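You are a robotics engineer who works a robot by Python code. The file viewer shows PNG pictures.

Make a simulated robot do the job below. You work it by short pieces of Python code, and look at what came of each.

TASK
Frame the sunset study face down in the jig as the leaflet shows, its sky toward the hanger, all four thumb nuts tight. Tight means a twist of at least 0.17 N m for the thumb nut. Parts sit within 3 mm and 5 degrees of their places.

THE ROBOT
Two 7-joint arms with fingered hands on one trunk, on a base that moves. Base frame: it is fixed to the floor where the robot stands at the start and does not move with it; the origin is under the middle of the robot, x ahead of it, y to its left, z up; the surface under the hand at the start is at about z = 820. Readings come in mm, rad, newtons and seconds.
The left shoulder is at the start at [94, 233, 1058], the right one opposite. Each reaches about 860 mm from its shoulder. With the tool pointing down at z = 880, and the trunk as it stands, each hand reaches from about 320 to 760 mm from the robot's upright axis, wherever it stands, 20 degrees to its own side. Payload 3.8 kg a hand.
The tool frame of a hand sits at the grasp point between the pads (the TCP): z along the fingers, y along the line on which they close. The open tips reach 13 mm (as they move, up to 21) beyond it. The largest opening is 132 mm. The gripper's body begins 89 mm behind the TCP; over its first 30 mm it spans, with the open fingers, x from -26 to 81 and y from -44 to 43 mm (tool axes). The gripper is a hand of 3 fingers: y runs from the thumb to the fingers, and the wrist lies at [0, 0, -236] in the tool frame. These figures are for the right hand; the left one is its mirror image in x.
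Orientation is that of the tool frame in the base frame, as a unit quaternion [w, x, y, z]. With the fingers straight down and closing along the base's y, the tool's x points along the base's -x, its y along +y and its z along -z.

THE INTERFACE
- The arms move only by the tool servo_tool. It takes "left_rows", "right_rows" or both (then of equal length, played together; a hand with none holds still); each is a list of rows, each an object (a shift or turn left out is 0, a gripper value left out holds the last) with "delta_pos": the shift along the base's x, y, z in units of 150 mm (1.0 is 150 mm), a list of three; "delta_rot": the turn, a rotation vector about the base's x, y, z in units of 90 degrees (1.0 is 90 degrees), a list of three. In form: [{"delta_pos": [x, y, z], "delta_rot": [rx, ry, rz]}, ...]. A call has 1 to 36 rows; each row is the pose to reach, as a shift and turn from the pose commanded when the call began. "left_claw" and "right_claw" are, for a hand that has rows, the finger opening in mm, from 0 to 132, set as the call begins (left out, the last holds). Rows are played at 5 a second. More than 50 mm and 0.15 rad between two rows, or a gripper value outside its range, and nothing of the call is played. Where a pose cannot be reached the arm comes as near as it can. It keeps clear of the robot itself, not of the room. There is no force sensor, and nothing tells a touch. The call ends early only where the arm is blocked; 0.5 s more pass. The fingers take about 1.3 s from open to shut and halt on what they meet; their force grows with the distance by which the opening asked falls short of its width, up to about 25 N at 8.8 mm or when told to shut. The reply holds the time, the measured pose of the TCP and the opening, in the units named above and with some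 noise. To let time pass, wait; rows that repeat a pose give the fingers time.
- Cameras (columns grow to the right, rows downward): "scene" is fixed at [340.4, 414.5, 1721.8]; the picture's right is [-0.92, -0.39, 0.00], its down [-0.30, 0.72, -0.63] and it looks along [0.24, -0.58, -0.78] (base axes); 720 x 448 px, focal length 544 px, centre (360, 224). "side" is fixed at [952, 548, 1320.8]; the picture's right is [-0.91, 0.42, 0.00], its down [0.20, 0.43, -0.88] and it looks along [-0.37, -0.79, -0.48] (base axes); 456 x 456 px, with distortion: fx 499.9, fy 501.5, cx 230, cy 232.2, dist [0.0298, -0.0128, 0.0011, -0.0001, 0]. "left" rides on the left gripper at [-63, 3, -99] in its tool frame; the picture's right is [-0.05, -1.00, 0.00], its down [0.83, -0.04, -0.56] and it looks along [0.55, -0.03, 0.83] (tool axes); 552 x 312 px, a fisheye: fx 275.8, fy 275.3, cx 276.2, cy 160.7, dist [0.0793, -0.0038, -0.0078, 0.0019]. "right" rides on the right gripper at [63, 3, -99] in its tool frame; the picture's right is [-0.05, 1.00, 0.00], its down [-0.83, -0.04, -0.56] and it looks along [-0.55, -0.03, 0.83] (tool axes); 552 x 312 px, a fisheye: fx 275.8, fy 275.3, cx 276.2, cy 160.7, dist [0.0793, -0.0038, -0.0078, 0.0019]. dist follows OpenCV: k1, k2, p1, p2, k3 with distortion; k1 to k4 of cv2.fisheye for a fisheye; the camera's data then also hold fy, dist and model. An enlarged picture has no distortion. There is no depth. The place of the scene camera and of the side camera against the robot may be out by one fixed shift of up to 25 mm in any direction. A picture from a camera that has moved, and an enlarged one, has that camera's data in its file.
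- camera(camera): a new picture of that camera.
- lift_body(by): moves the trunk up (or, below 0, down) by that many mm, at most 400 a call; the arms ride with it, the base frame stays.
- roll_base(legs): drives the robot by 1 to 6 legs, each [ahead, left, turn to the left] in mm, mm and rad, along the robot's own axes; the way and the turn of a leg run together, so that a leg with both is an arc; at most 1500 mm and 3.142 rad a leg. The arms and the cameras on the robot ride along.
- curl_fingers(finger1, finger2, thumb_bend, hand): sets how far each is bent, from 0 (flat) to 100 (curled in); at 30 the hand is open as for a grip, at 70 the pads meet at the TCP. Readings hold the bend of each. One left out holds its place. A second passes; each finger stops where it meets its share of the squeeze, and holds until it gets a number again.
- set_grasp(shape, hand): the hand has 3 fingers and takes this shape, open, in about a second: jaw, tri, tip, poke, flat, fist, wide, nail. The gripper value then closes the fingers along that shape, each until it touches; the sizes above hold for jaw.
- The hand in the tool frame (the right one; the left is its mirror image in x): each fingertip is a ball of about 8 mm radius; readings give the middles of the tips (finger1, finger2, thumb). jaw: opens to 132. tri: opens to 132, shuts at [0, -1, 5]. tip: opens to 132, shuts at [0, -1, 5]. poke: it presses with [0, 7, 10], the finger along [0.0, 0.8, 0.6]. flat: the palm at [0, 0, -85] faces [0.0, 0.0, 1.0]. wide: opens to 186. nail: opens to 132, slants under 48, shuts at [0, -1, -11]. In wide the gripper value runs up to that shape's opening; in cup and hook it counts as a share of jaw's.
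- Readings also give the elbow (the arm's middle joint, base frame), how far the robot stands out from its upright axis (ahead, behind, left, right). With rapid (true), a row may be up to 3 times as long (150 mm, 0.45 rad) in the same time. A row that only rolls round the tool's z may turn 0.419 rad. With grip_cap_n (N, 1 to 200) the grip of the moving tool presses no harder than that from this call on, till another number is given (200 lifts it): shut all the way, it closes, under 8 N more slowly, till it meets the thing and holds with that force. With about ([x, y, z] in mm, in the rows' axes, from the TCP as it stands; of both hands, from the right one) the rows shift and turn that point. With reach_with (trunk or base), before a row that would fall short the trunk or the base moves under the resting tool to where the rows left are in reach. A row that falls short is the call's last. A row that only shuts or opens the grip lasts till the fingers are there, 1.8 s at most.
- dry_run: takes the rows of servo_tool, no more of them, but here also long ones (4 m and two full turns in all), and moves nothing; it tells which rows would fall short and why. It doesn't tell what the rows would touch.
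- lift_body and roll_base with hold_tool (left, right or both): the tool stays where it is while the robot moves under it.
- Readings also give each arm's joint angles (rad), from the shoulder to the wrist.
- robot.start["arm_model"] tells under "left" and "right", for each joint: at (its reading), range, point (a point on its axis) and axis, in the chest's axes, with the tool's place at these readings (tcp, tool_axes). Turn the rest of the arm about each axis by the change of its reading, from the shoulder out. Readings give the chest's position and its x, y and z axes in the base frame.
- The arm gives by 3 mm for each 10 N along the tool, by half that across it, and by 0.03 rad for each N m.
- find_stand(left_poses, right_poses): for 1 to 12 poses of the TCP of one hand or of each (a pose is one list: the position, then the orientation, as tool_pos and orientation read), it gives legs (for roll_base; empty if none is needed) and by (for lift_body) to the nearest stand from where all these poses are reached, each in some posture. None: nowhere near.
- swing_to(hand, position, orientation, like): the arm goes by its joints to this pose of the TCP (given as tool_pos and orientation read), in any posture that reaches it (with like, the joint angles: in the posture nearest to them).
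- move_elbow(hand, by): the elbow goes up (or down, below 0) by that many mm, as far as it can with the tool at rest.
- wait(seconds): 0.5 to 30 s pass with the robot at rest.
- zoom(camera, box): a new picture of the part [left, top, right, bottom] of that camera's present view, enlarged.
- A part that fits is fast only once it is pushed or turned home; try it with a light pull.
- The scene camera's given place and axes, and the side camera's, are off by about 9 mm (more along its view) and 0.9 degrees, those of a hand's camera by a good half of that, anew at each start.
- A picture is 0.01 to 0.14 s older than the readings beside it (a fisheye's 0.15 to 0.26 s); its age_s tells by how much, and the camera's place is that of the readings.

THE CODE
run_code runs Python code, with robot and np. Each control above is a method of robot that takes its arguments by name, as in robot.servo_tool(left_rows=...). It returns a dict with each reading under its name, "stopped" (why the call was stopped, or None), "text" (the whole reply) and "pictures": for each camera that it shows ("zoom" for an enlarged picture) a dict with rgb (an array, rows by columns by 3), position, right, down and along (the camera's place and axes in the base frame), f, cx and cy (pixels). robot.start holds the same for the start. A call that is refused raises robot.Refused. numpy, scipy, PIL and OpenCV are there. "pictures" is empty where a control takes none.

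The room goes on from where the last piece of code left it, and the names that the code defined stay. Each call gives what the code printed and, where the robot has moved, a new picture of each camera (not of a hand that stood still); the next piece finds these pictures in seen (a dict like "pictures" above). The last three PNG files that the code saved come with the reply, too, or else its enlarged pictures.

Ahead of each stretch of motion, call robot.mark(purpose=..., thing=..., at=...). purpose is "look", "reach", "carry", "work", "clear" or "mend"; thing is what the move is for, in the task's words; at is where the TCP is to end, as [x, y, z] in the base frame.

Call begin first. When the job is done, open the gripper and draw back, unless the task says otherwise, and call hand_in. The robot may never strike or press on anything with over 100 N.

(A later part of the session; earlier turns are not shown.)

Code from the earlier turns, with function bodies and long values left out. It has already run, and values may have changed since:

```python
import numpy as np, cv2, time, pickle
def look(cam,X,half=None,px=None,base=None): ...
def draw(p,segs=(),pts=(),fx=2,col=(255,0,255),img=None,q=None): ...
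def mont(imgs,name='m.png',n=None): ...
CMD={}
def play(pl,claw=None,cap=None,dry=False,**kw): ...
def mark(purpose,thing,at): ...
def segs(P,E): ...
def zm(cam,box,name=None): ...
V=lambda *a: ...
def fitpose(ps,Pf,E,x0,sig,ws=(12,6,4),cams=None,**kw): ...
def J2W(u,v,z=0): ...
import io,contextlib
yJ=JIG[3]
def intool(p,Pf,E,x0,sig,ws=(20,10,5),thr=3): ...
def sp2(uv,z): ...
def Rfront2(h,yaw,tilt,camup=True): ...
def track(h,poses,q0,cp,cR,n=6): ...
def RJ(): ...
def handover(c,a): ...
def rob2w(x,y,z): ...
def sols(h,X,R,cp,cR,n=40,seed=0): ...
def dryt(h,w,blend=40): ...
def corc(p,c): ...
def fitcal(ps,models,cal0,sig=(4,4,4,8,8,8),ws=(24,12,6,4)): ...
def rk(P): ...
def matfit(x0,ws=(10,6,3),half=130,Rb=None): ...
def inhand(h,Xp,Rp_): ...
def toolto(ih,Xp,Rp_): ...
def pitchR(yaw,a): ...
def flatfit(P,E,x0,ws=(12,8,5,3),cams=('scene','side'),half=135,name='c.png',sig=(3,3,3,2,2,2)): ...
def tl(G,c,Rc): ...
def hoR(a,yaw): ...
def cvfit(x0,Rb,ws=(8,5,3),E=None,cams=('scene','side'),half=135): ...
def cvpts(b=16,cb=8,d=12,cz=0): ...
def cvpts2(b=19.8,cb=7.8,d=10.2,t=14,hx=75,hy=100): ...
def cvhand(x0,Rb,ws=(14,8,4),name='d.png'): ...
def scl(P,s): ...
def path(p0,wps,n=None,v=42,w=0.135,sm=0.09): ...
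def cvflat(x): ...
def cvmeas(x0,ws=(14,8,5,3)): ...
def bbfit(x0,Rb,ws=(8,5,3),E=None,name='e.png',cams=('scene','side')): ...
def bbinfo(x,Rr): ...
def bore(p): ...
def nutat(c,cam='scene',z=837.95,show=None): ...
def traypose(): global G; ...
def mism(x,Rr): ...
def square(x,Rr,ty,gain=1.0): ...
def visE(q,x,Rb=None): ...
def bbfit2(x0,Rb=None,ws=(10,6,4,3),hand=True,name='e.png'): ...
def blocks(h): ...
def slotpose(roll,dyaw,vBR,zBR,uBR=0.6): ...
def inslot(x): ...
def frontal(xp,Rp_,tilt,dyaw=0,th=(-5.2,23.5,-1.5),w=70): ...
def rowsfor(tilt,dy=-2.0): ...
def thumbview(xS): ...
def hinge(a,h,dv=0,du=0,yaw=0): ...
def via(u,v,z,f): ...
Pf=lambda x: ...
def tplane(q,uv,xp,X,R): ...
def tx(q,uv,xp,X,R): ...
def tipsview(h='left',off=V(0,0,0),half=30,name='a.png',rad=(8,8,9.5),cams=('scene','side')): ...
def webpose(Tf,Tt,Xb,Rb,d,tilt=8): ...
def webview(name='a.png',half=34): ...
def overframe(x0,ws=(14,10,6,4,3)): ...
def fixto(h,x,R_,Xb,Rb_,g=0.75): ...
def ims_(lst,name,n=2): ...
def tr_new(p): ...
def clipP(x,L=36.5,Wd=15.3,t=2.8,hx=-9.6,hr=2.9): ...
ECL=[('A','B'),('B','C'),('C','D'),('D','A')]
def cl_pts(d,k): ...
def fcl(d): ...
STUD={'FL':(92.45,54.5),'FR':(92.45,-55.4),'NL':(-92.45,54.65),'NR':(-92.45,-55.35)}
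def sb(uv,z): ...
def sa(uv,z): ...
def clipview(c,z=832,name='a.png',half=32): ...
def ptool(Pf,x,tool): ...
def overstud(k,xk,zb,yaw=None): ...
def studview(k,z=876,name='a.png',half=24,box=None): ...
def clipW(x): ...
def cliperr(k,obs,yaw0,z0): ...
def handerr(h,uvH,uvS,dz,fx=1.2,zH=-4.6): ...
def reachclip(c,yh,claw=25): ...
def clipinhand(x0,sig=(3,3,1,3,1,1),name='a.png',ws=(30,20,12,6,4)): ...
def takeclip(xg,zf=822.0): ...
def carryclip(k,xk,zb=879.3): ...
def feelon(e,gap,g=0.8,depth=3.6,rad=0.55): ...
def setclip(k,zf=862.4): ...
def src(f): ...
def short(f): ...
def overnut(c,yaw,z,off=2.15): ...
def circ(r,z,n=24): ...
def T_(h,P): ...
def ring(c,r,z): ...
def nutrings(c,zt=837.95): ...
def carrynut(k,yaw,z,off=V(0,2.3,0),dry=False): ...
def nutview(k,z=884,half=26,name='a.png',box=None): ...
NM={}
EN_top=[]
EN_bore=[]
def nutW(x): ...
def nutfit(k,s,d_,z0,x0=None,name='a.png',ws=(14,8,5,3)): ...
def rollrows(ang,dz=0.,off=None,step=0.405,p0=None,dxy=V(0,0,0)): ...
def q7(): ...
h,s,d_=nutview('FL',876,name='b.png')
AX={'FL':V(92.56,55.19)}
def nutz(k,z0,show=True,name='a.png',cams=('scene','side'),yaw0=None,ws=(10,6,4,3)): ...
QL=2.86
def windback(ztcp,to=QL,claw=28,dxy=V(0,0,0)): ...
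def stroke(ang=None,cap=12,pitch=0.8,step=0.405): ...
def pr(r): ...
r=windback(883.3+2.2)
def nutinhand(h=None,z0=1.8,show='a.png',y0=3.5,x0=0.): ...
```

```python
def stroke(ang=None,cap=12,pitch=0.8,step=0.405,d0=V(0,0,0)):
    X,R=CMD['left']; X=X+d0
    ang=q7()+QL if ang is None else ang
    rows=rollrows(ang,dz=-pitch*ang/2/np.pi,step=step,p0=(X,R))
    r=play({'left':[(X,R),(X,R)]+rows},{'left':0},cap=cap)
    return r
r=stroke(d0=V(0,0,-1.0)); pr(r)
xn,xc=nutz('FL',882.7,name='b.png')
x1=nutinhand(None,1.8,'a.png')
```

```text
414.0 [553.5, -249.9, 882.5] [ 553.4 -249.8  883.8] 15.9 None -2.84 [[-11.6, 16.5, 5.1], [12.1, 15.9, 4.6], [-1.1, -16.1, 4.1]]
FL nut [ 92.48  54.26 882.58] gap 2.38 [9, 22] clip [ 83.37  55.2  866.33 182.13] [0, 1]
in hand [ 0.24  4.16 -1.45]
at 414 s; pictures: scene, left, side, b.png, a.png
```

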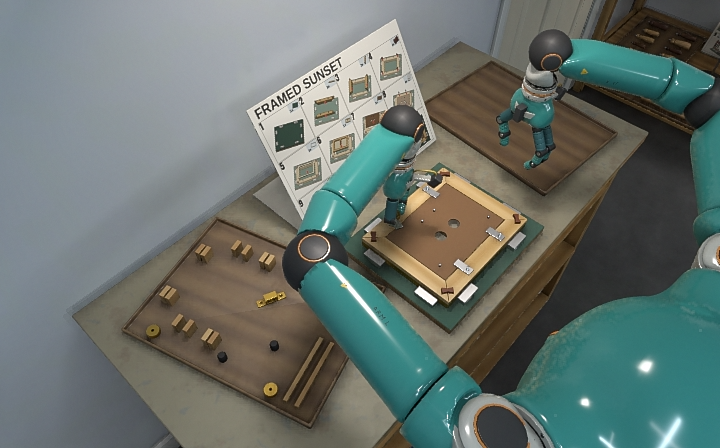

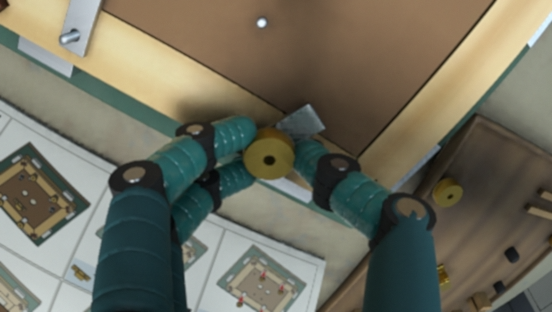

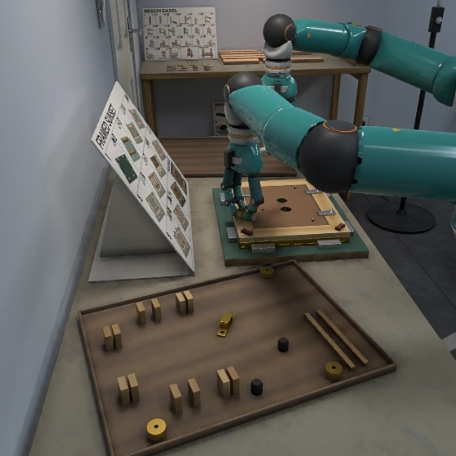

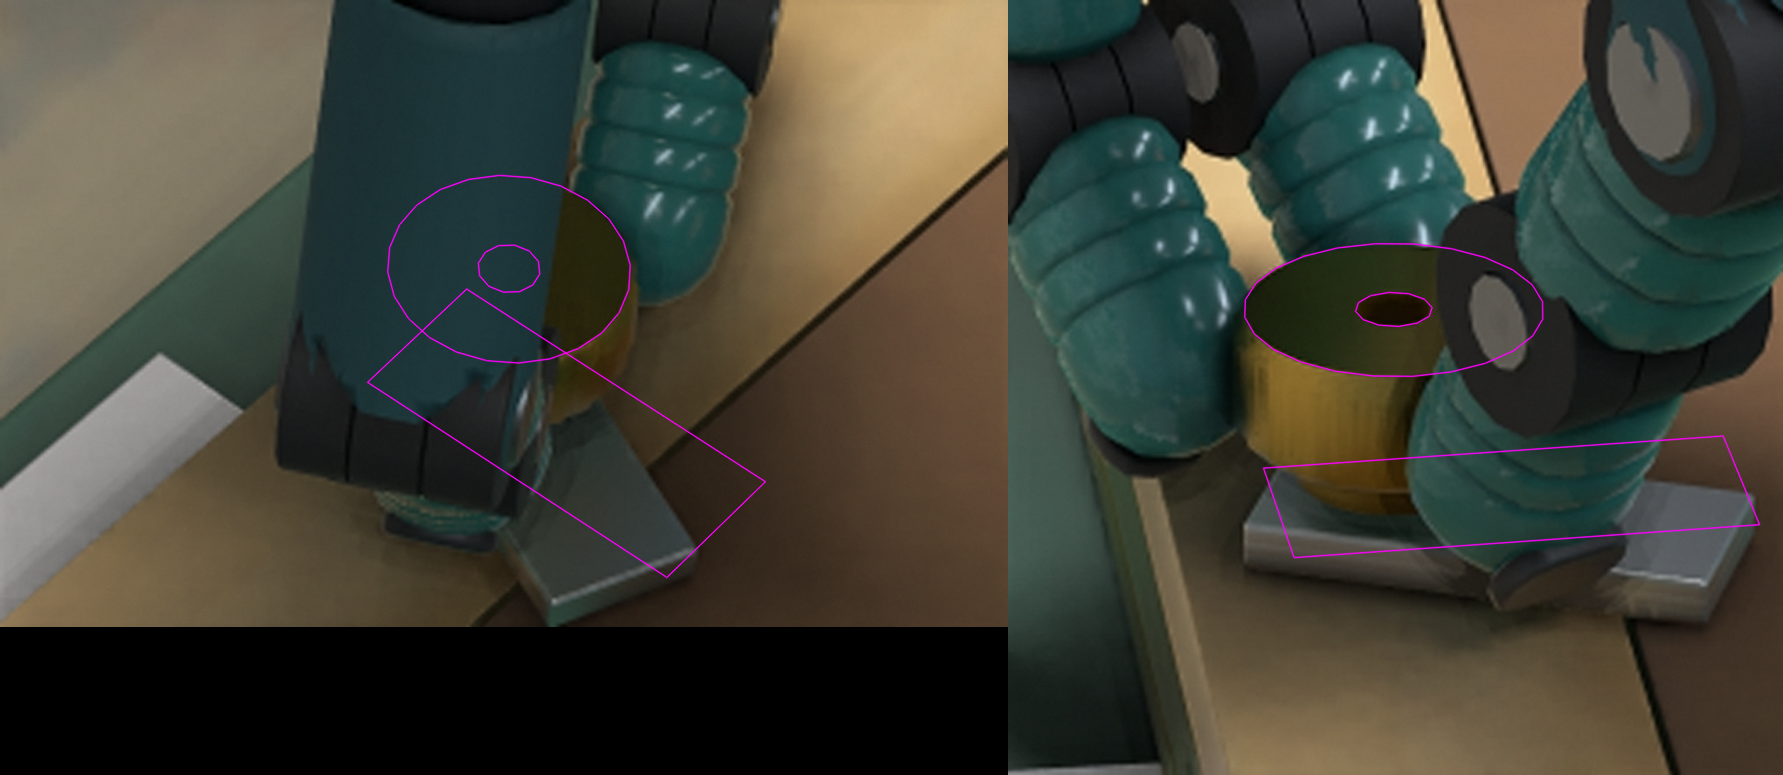

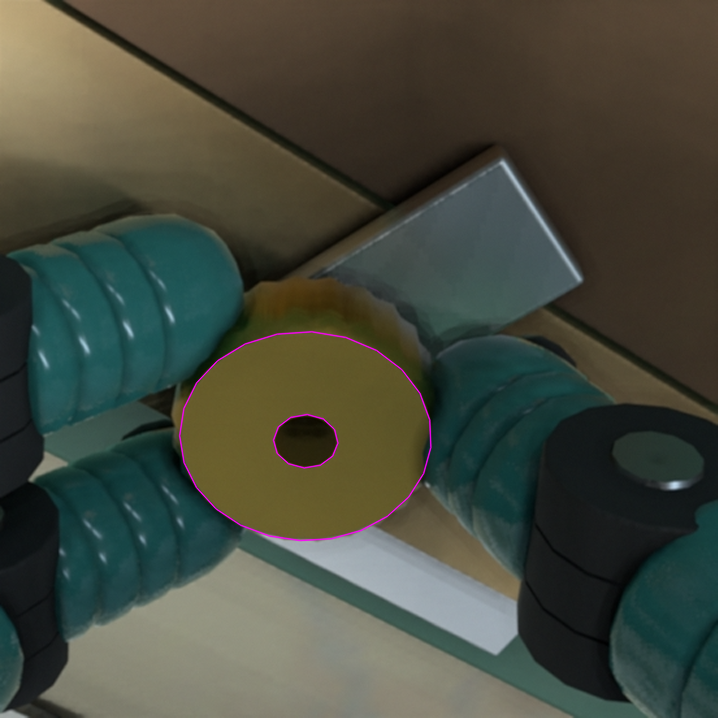

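```python
def windback(ztcp,to=QL,claw=28,dxy=V(0,0,0)):
    X,R=CMD['left']
    X1=V(X[0],X[1],X[2]+0.75*(ztcp-X[2]))
    rows=rollrows(-(to-q7()),dz=ztcp-X1[2],dxy=dxy,p0=(X1,R))
    r=play({'left':[(X+V(0,0,0.25*(ztcp-X[2])),R),(X1,R)]+rows},{'left':claw})
    return r
r=windback(882.6+5); pr(r)
x1=nutinhand(None,5,None)
r=stroke(cap=8); pr(r)
xn,xc=nutz('FL',881.9,name='b.png',yaw0=155)
x1=nutinhand(None,3.5,'a.png')
```

```text
417.8 [555.4, -250.5, 886.0] [ 554.5 -250.   887.6] 26.3 None 2.841 [[-11.6, 21.7, 6.0], [12.3, 21.9, 5.0], [-0.7, -22.6, 5.0]]
in hand [0.88 3.42 2.16]
421.9 [552.2, -249.6, 886.2] [ 553.4 -249.8  886.9] 14.8 None -2.836 [[-11.7, 16.5, 6.2], [11.5, 16.6, 4.5], [-0.2, -17.7, 3.1]]
FL nut [ 92.17  54.75 882.31] gap 2.11 [9, 21] clip [ 84.15  58.35 866.69 157.47] [3, 4]
in hand [0.61 3.72 1.94]
at 422 s; pictures: scene, left, side, b.png, a.png
```

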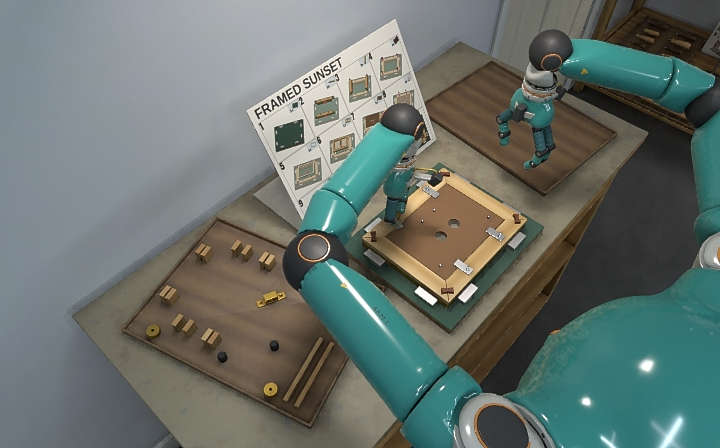

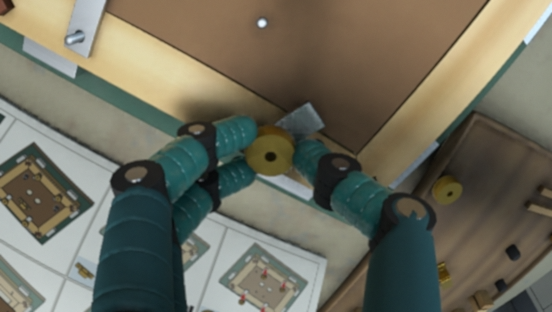

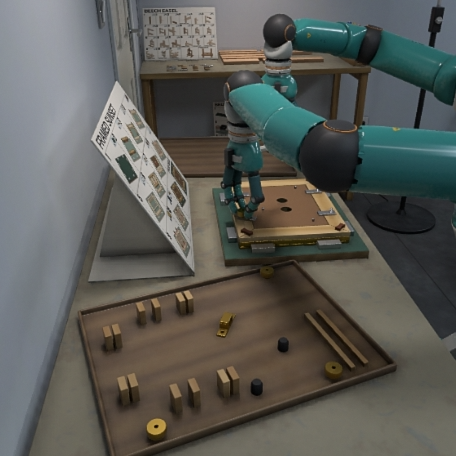

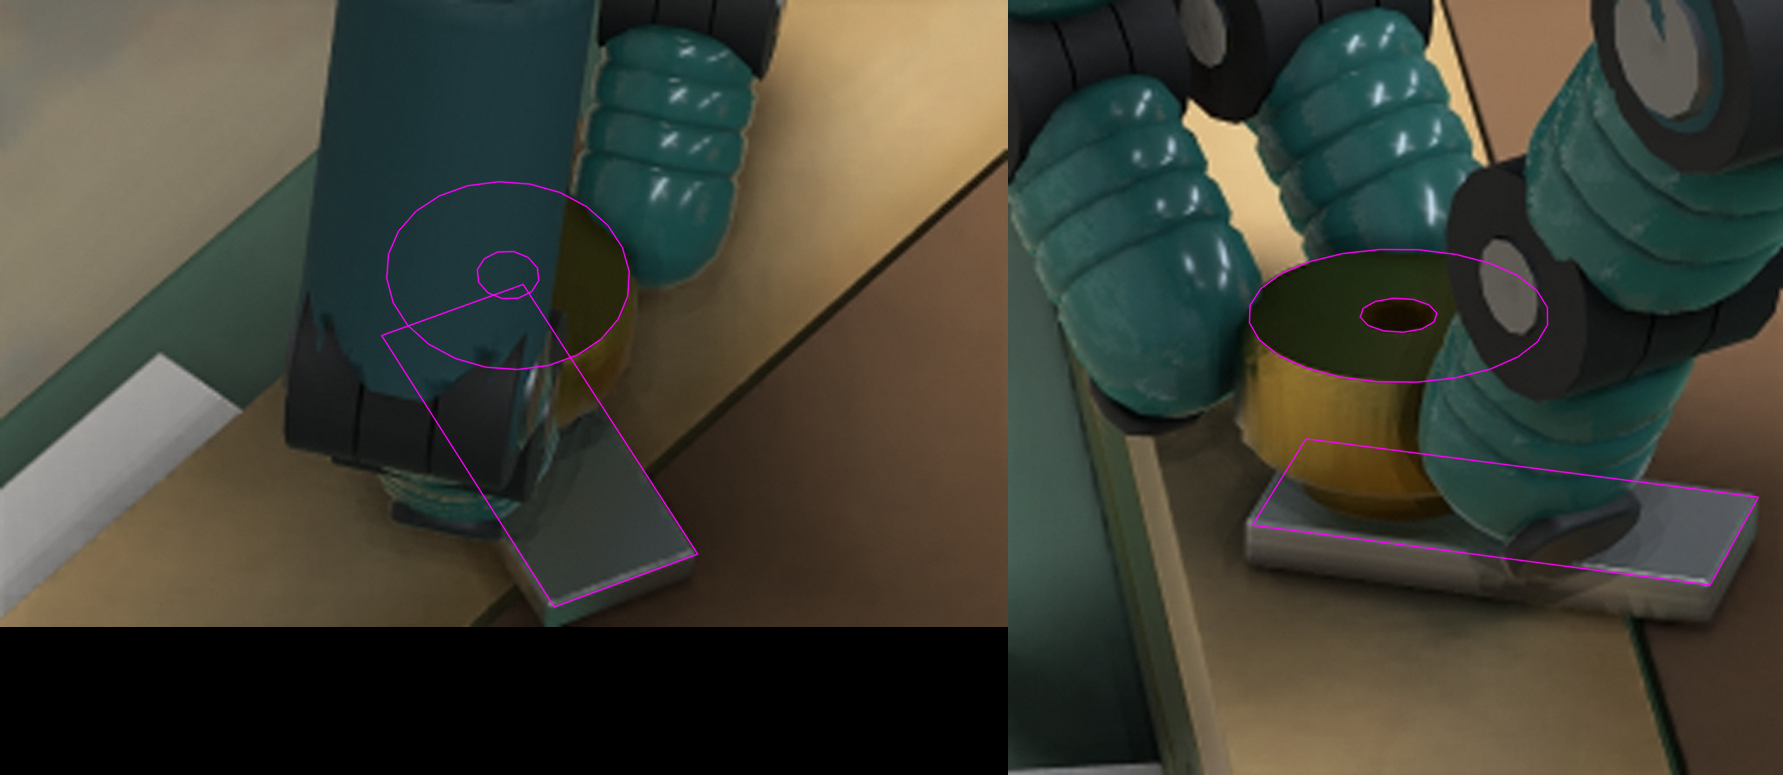

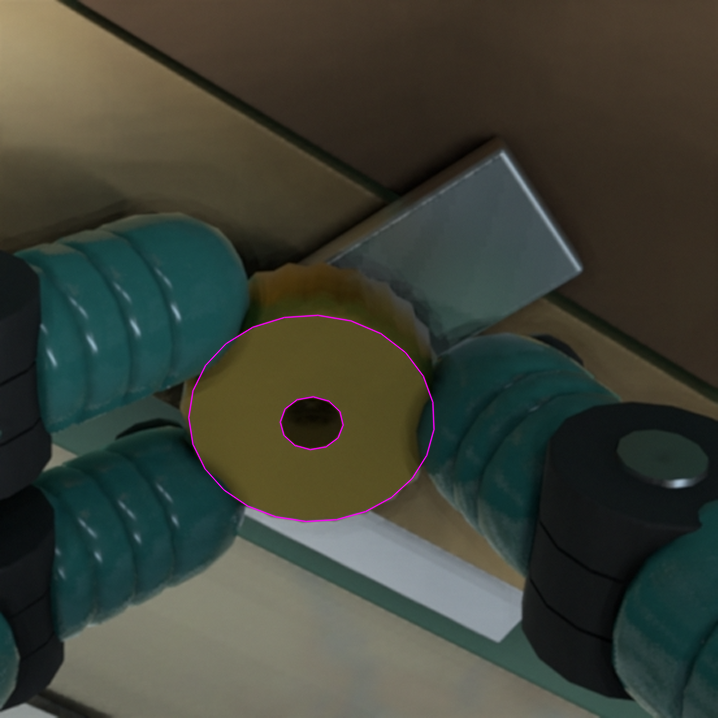

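```python
def cycle(k,top,yaw0=None,zin=4.5,cap=8,ang=None,show=False):
    r=windback(CMD['left'][0][2]+0.6)
    xh=nutinhand(None,zin-1,None)
    xn,xc=nutz(k,top,show=False,yaw0=yaw0)
    X,R=CMD['left']
    d0=V(0,0,np.clip(0.8*(zin-xh[2]),-2,2.5))+R@V(0.5*(xh[0]-0.4),0.5*(xh[1]-3.7),0)
    r=stroke(ang,cap=cap,pitch=0.7,d0=d0); pr(r)
    xh=nutinhand(None,zin-1,'a.png' if show else None)
    xn,xc=nutz(k,xn[2]-0.6,show=show,name='b.png',yaw0=xc[3])
    return xn,xc,xh
xn,xc,xh=cycle('FL',882.2,157.5)
xn,xc,xh=cycle('FL',xn[2],xc[3],show=True)
```

```text
in hand [1.18 3.72 2.35]
FL nut [ 92.36  54.91 882.08] gap 1.88 [34, 14] clip [ 84.25  58.6  866.79 157.64] [3, 4]
430.4 [553.6, -249.7, 887.9] [ 553.8 -250.   888.6] 15.5 None -2.847 [[-11.1, 15.6, 4.2], [12.2, 15.7, 5.0], [-0.1, -15.8, 4.4]]
in hand [1.01 4.06 5.2 ]
FL nut [ 92.53  54.33 881.18] gap 0.98 [7, 17] clip [ 84.23  58.04 866.74 157.59] [3, 3]
in hand [-0.05  3.32  5.82]
FL nut [ 92.54  54.22 881.09] gap 0.89 [34, 13] clip [ 84.24  58.13 866.83 157.55] [3, 4]
439.2 [554.8, -249.9, 889.8] [ 553.6 -249.8  887.5] 12.4 None -2.843 [[-12.3, 16.1, 6.2], [12.4, 11.8, 4.5], [-0.2, -13.8, 4.0]]
in hand [-1.6   4.48  7.7 ]
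FL nut [ 92.43  54.9  881.14] gap 0.94 [8, 19] clip [ 84.17  58.12 866.65 157.43] [3, 3]
at 439 s; pictures: scene, left, side, a.png, b.png
```

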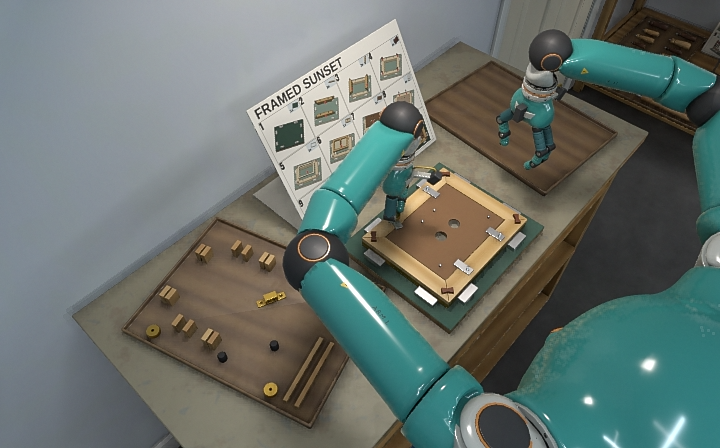

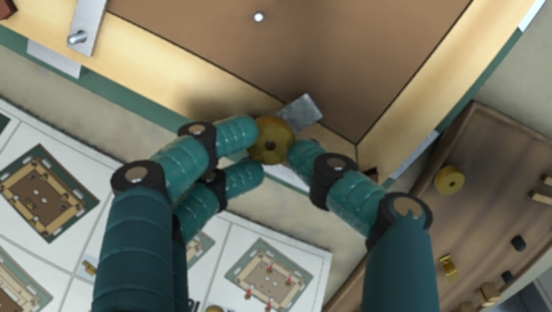

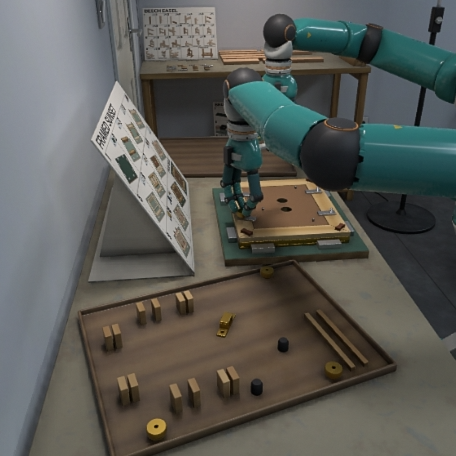

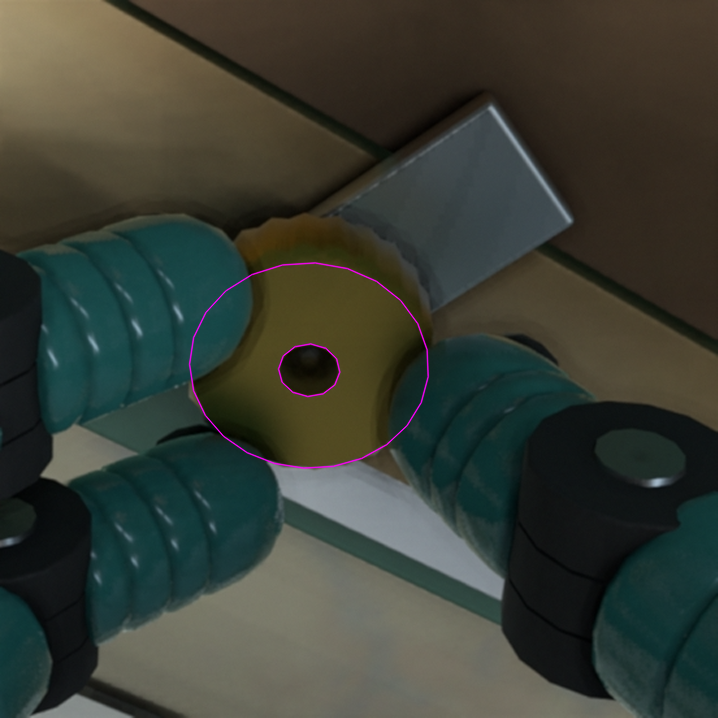

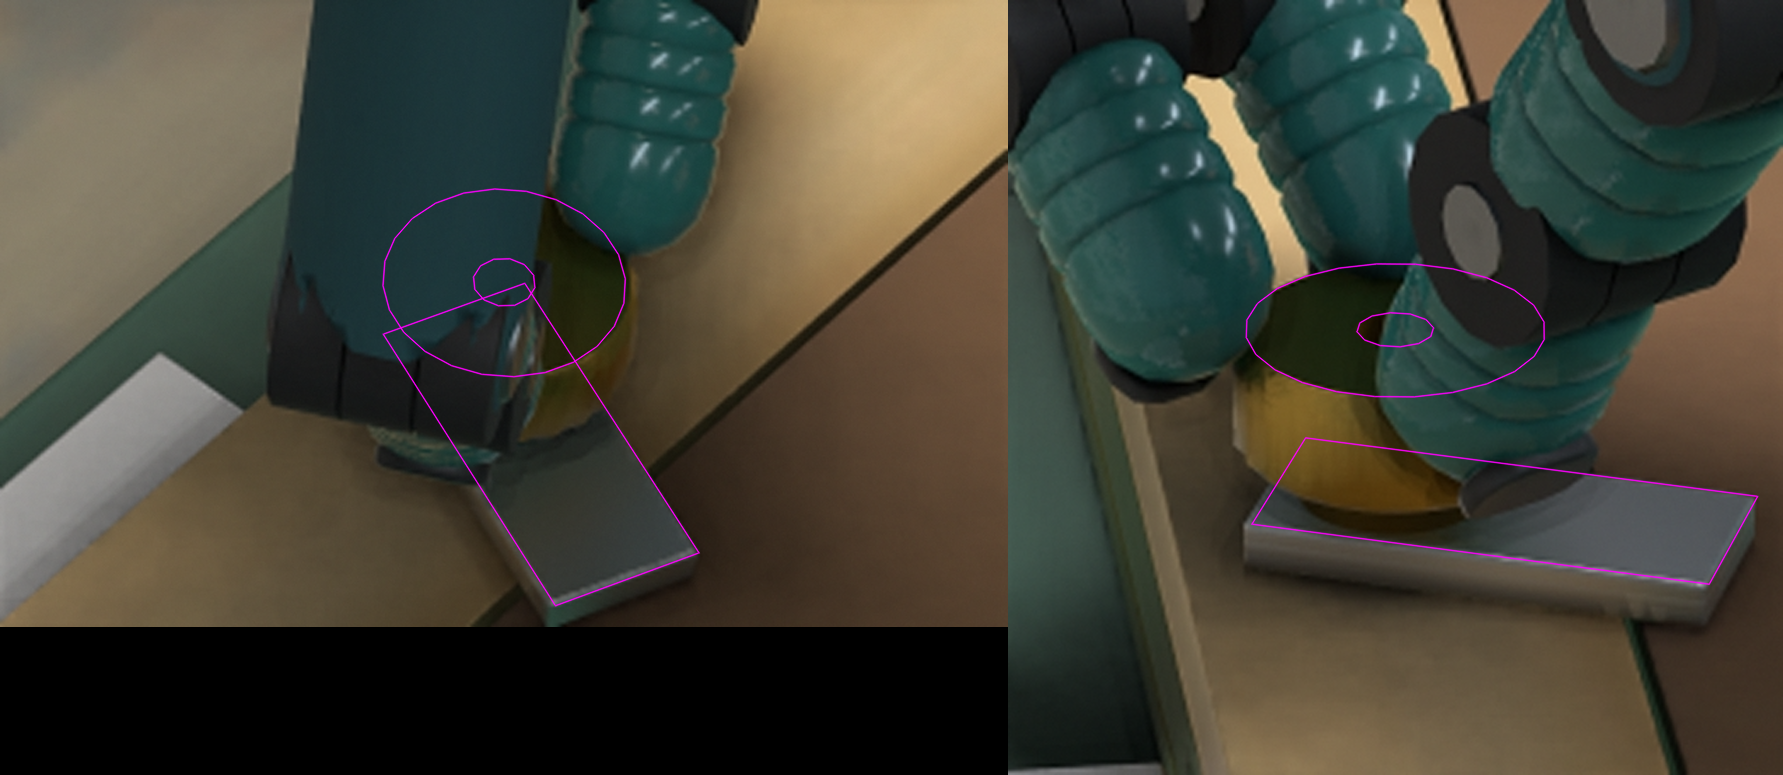

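```python
X,R=CMD['left']
mark('mend','clip',X+V(0,0,-6))
r=play({'left':[(X,R),(X+V(0,0,-2.5),R),(X+V(0,0,-5),R),(X+V(0,0,-6),R)]},{'left':28}); pr(r)
xh=nutinhand(None,0,'a.png')
xn,xc=nutz('FL',881.0,name='b.png',yaw0=157.5)
print(np.degrees(np.arctan2(-R[1,0],-R[0,0]))-yJ)
```

```text
441.1 [552.2, -251.1, 880.8] [ 553.6 -249.8  881.5] 28.4 None -2.841 [[-12.1, 22.0, 5.5], [12.9, 23.1, 5.4], [0.1, -23.6, 4.0]]
in hand [ 0.61  4.41 -0.51]
FL nut [ 92.45  54.08 880.71] gap 0.51 [9, 23] clip [ 84.22  58.02 866.57 157.26] [2, 2]
-152.0878664150425
at 441 s; pictures: scene, left, side, a.png, b.png
```

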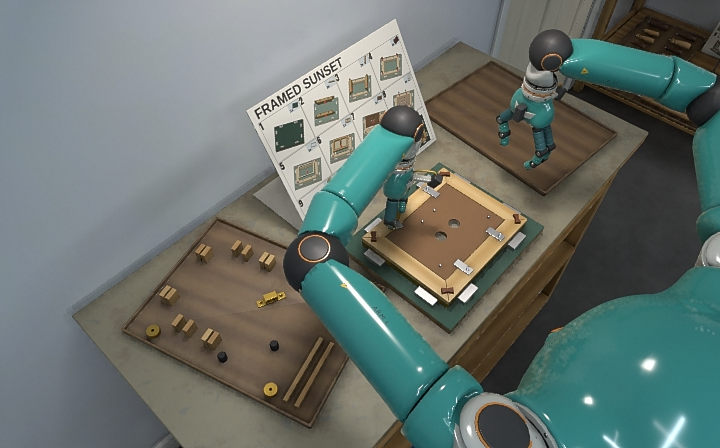

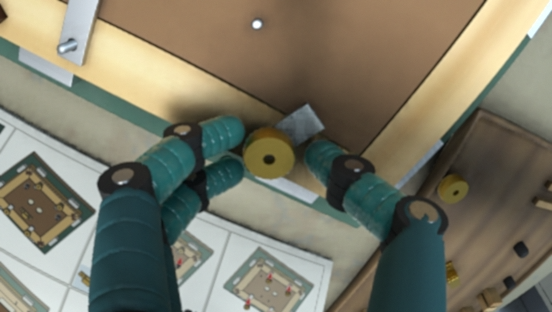

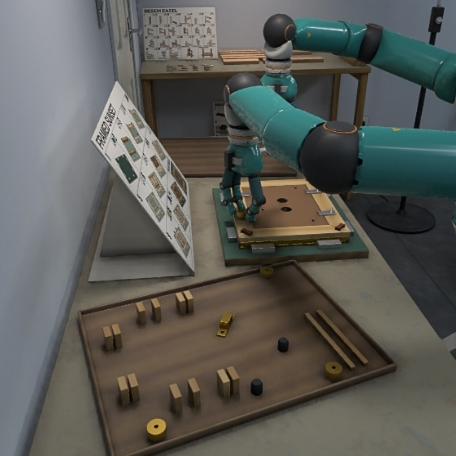

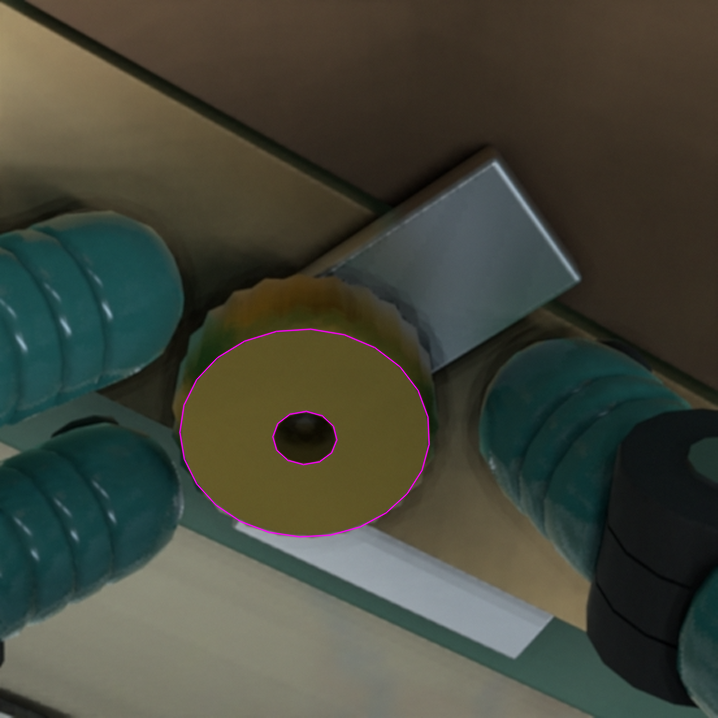

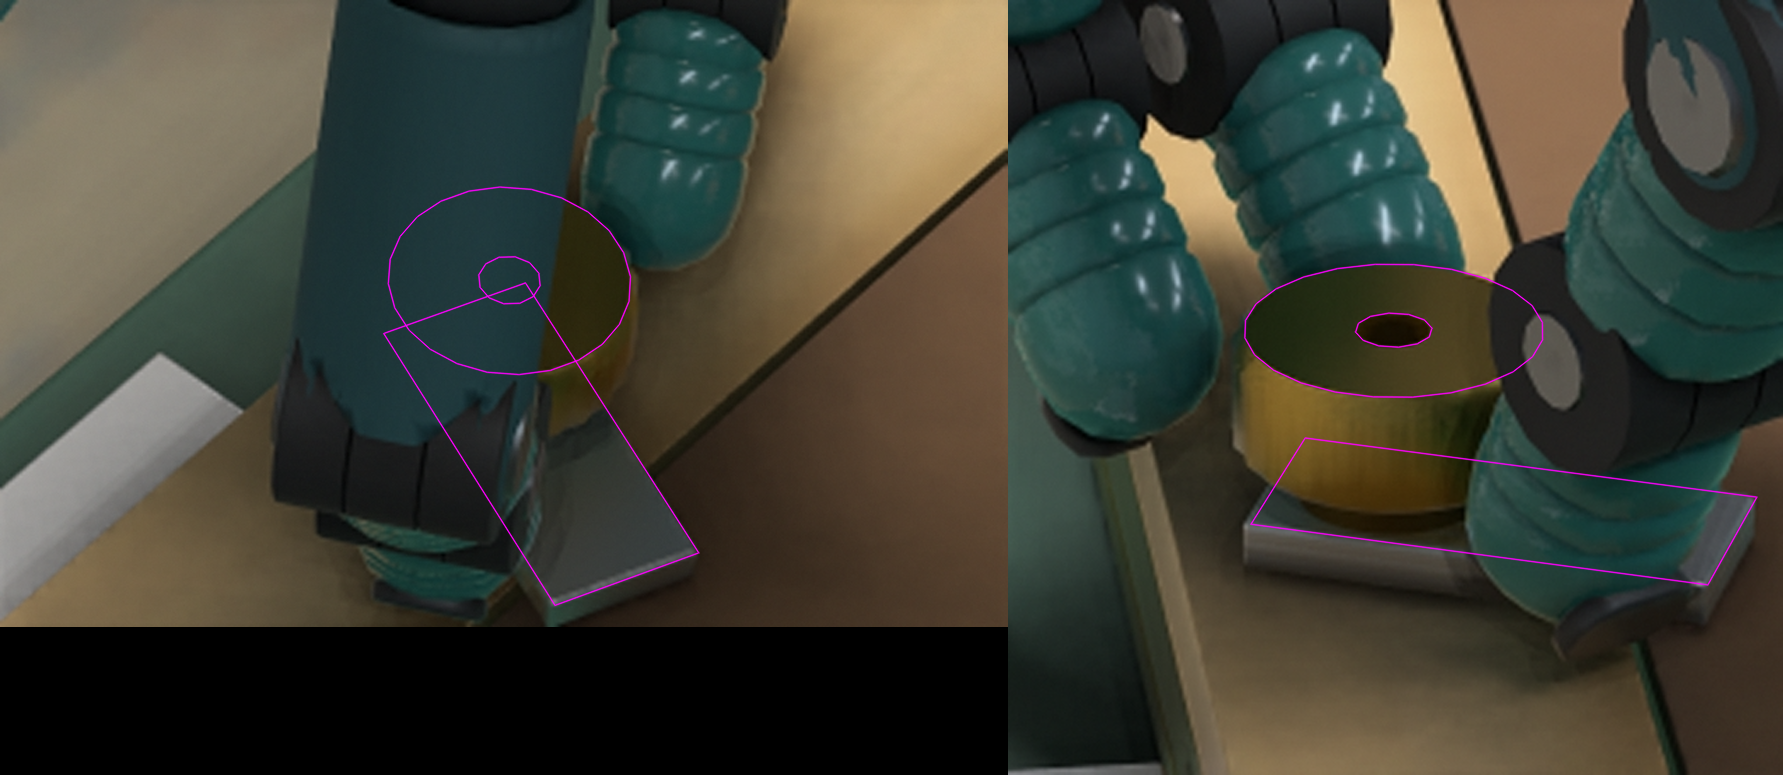

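```python
X,R=CMD['left']; X=X+V(0,0,-0.6)
rows=rollrows(-np.radians(22),p0=(X,R),step=0.13)
r=play({'left':[(X,R),(X,R)]+rows},{'left':0},cap=8); pr(r)
xh=nutinhand(None,0,'a.png')
xn,xc=nutz('FL',880.8,name='b.png',yaw0=170,ws=(30,20,10,6,4,3))
```

```text
443.3 [556.2, -247.3, 880.4] [ 553.  -250.   880.9] 17.4 None -2.475 [[-13.0, 18.8, 6.3], [11.8, 10.9, 2.7], [0.4, -18.5, 4.3]]
in hand [-5.03  3.62 -1.82]
FL nut [ 91.16  54.78 881.22] gap 1.02 [4, 23] clip [ 83.97  56.68 866.24 168.5 ] [1, 1]
at 443 s; pictures: scene, left, side, a.png, b.png
```

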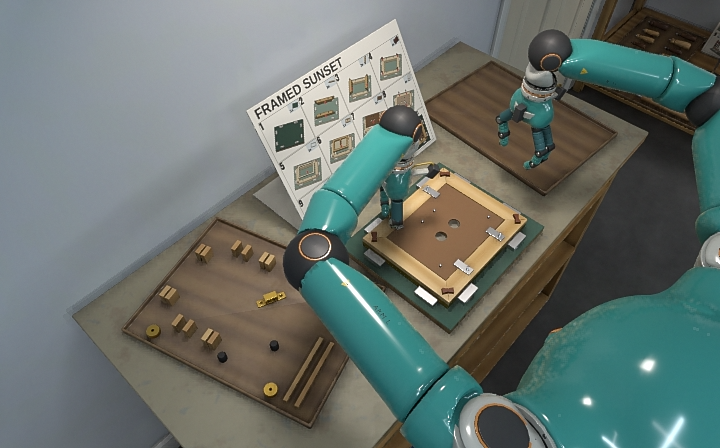

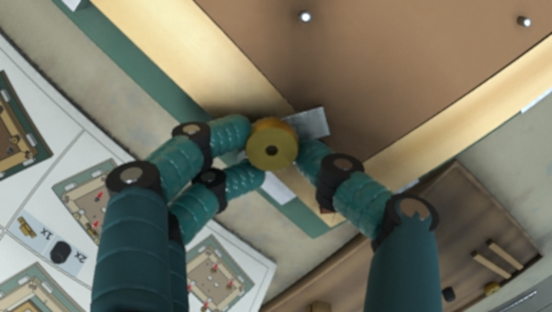

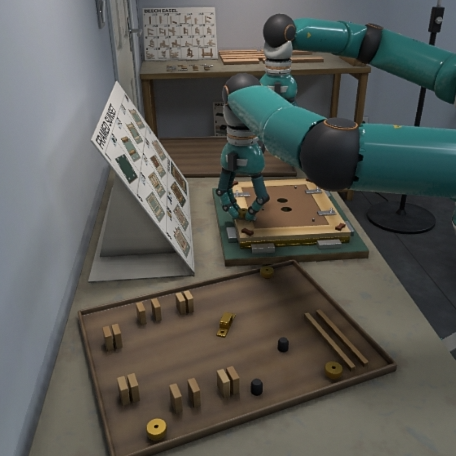

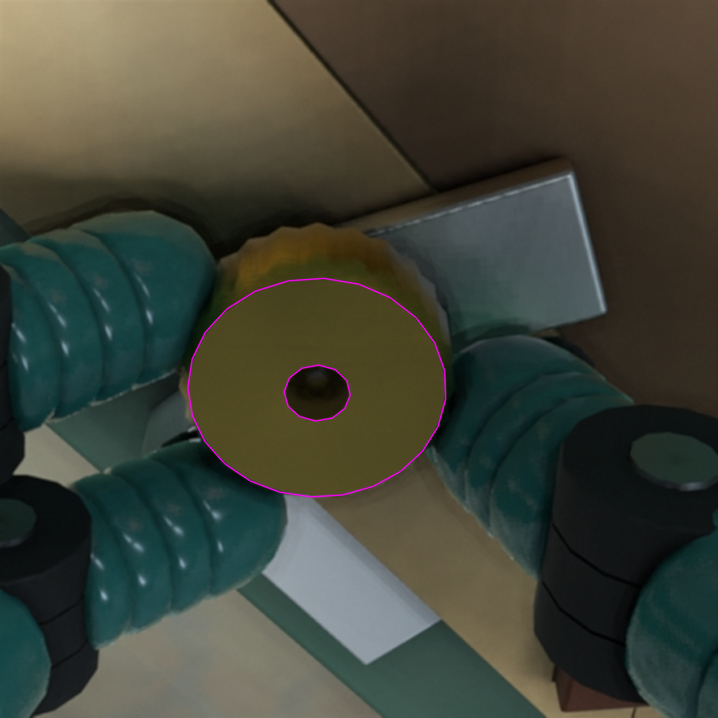

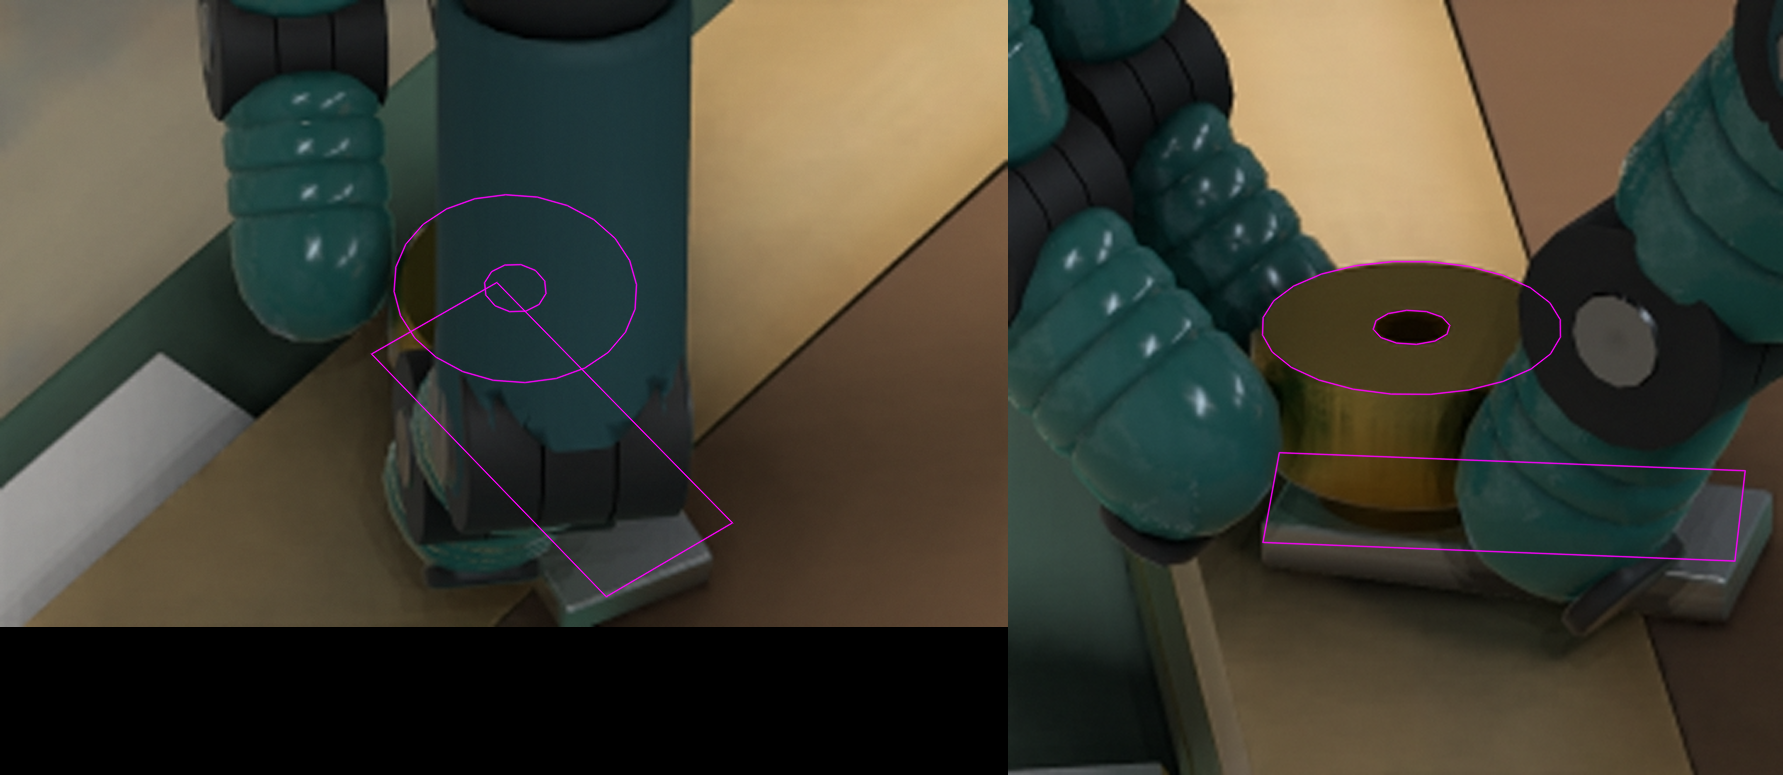

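```python
def handyaw(): 
    R=CMD['left'][1]; return (np.degrees(np.arctan2(-R[1,0],-R[0,0]))-yJ)%360
def thumbang(): return (handyaw()-90)%360
X,R=CMD['left']
rows=rollrows(np.radians(14),p0=(X,R),step=0.13,dz=3.8)
r=play({'left':rows},{'left':26}); pr(r)
xh=nutinhand(None,2,'a.png')
xn,xc=nutz('FL',880.8,name='b.png',yaw0=158,ws=(20,10,6,4,3))
print(thumbang())
```

```text
444.3 [552.6, -250.0, 883.8] [ 553.4 -249.8  884.7] 24.3 None -2.709 [[-11.9, 21.6, 6.1], [12.4, 15.8, 3.4], [0.2, -22.3, 4.3]]
in hand [-0.54  2.35  0.93]
FL nut [ 91.19  55.44 881.53] gap 1.33 [3, 23] clip [ 82.73  58.   866.74 157.79] [2, 3]
125.9121335849575
at 444 s; pictures: scene, left, side, a.png, b.png
```

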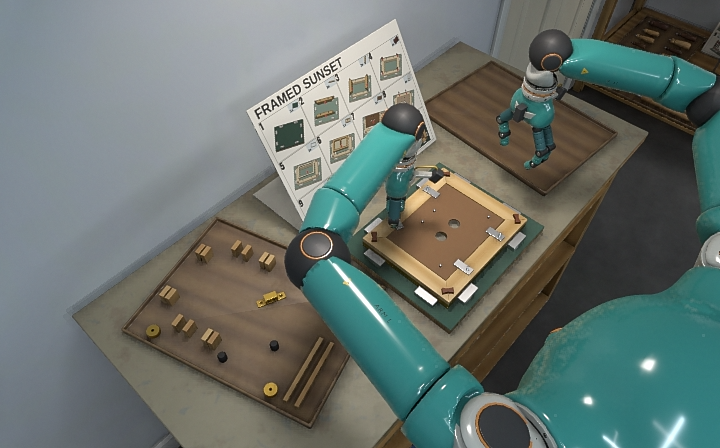

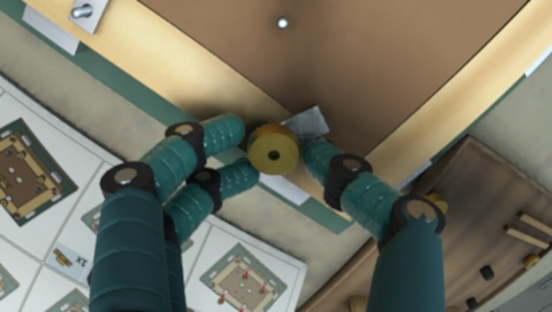

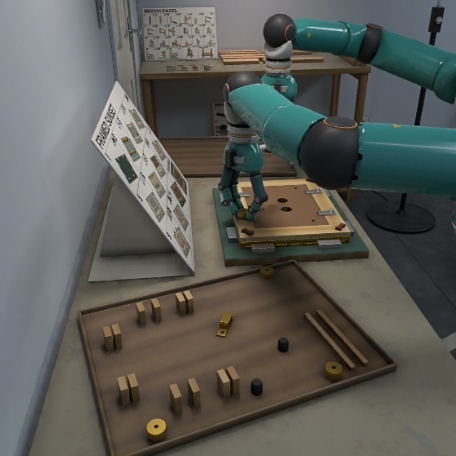

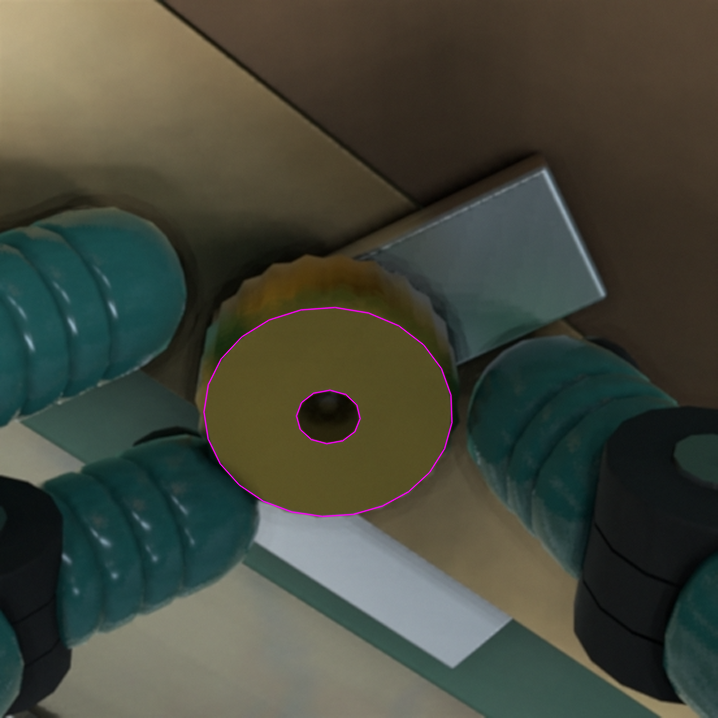

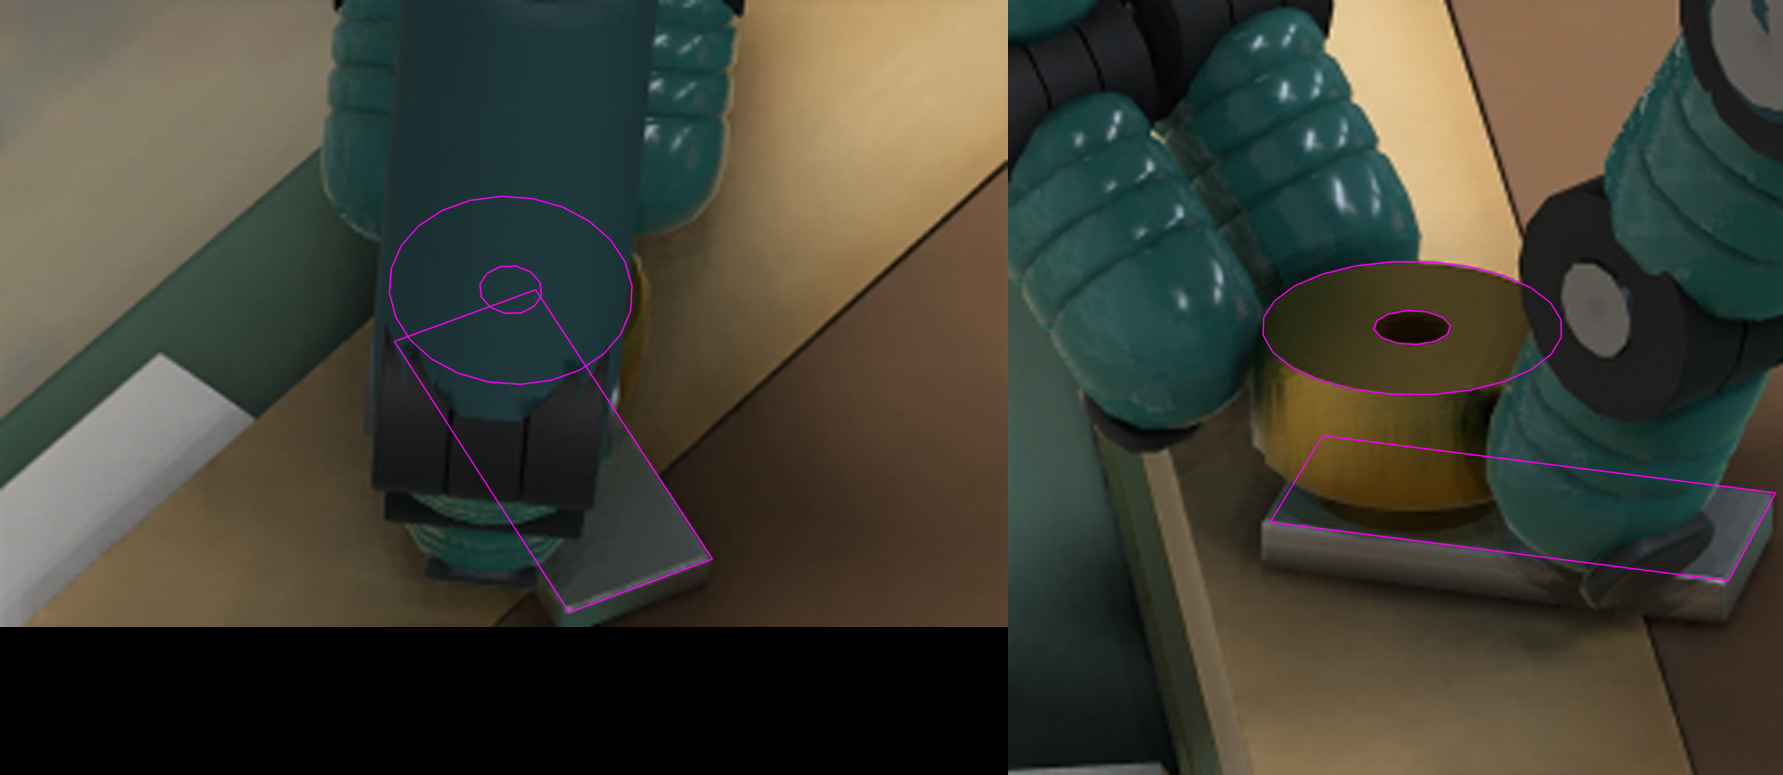

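```python
AX['FL']=V(91.2,54.6)
X,R=CMD['left']; X=X+V(0,0,2.0)+R@V(-0.7,-1.0,0)
r=play({'left':[(X,R),(X,R)]},{'left':0},cap=14); pr(r)
h0=zm('left',[240,115,305,185]); xh=nutinhand(None,2.5,None)
rows=rollrows(-np.radians(148),step=0.3,dz=0.3)
r=play({'left':rows}); pr(r)
h1=zm('left',[240,115,305,185]); xh=nutinhand(None,2.5,None)
mont([h0['rgb'],h1['rgb']],'a.png',2)
xn,xc=nutz('FL',881.3,name='b.png',yaw0=158,ws=(20,10,6,4,3))
print(thumbang())
```

```text
445.3 [553.6, -250.5, 885.6] [ 552.4 -249.   886.7] 17.0 None -2.709 [[-12.2, 15.6, 4.8], [11.9, 15.8, 3.2], [-0.5, -16.6, 4.1]]
in hand [0.22 2.87 3.56]
448.4 [550.9, -252.3, 885.4] [ 552.4 -252.7  887. ] 16.8 None -0.129 [[-12.2, 15.6, 4.8], [11.9, 15.8, 3.2], [-0.5, -16.6, 4.1]]
in hand [-0.05  4.25  3.45]
FL nut [ 91.96  55.75 881.54] gap 1.34 [17, 14] clip [ 83.49  58.06 866.58 156.75] [2, 4]
273.91213358495753
at 448 s; pictures: scene, left, side, a.png, b.png
```

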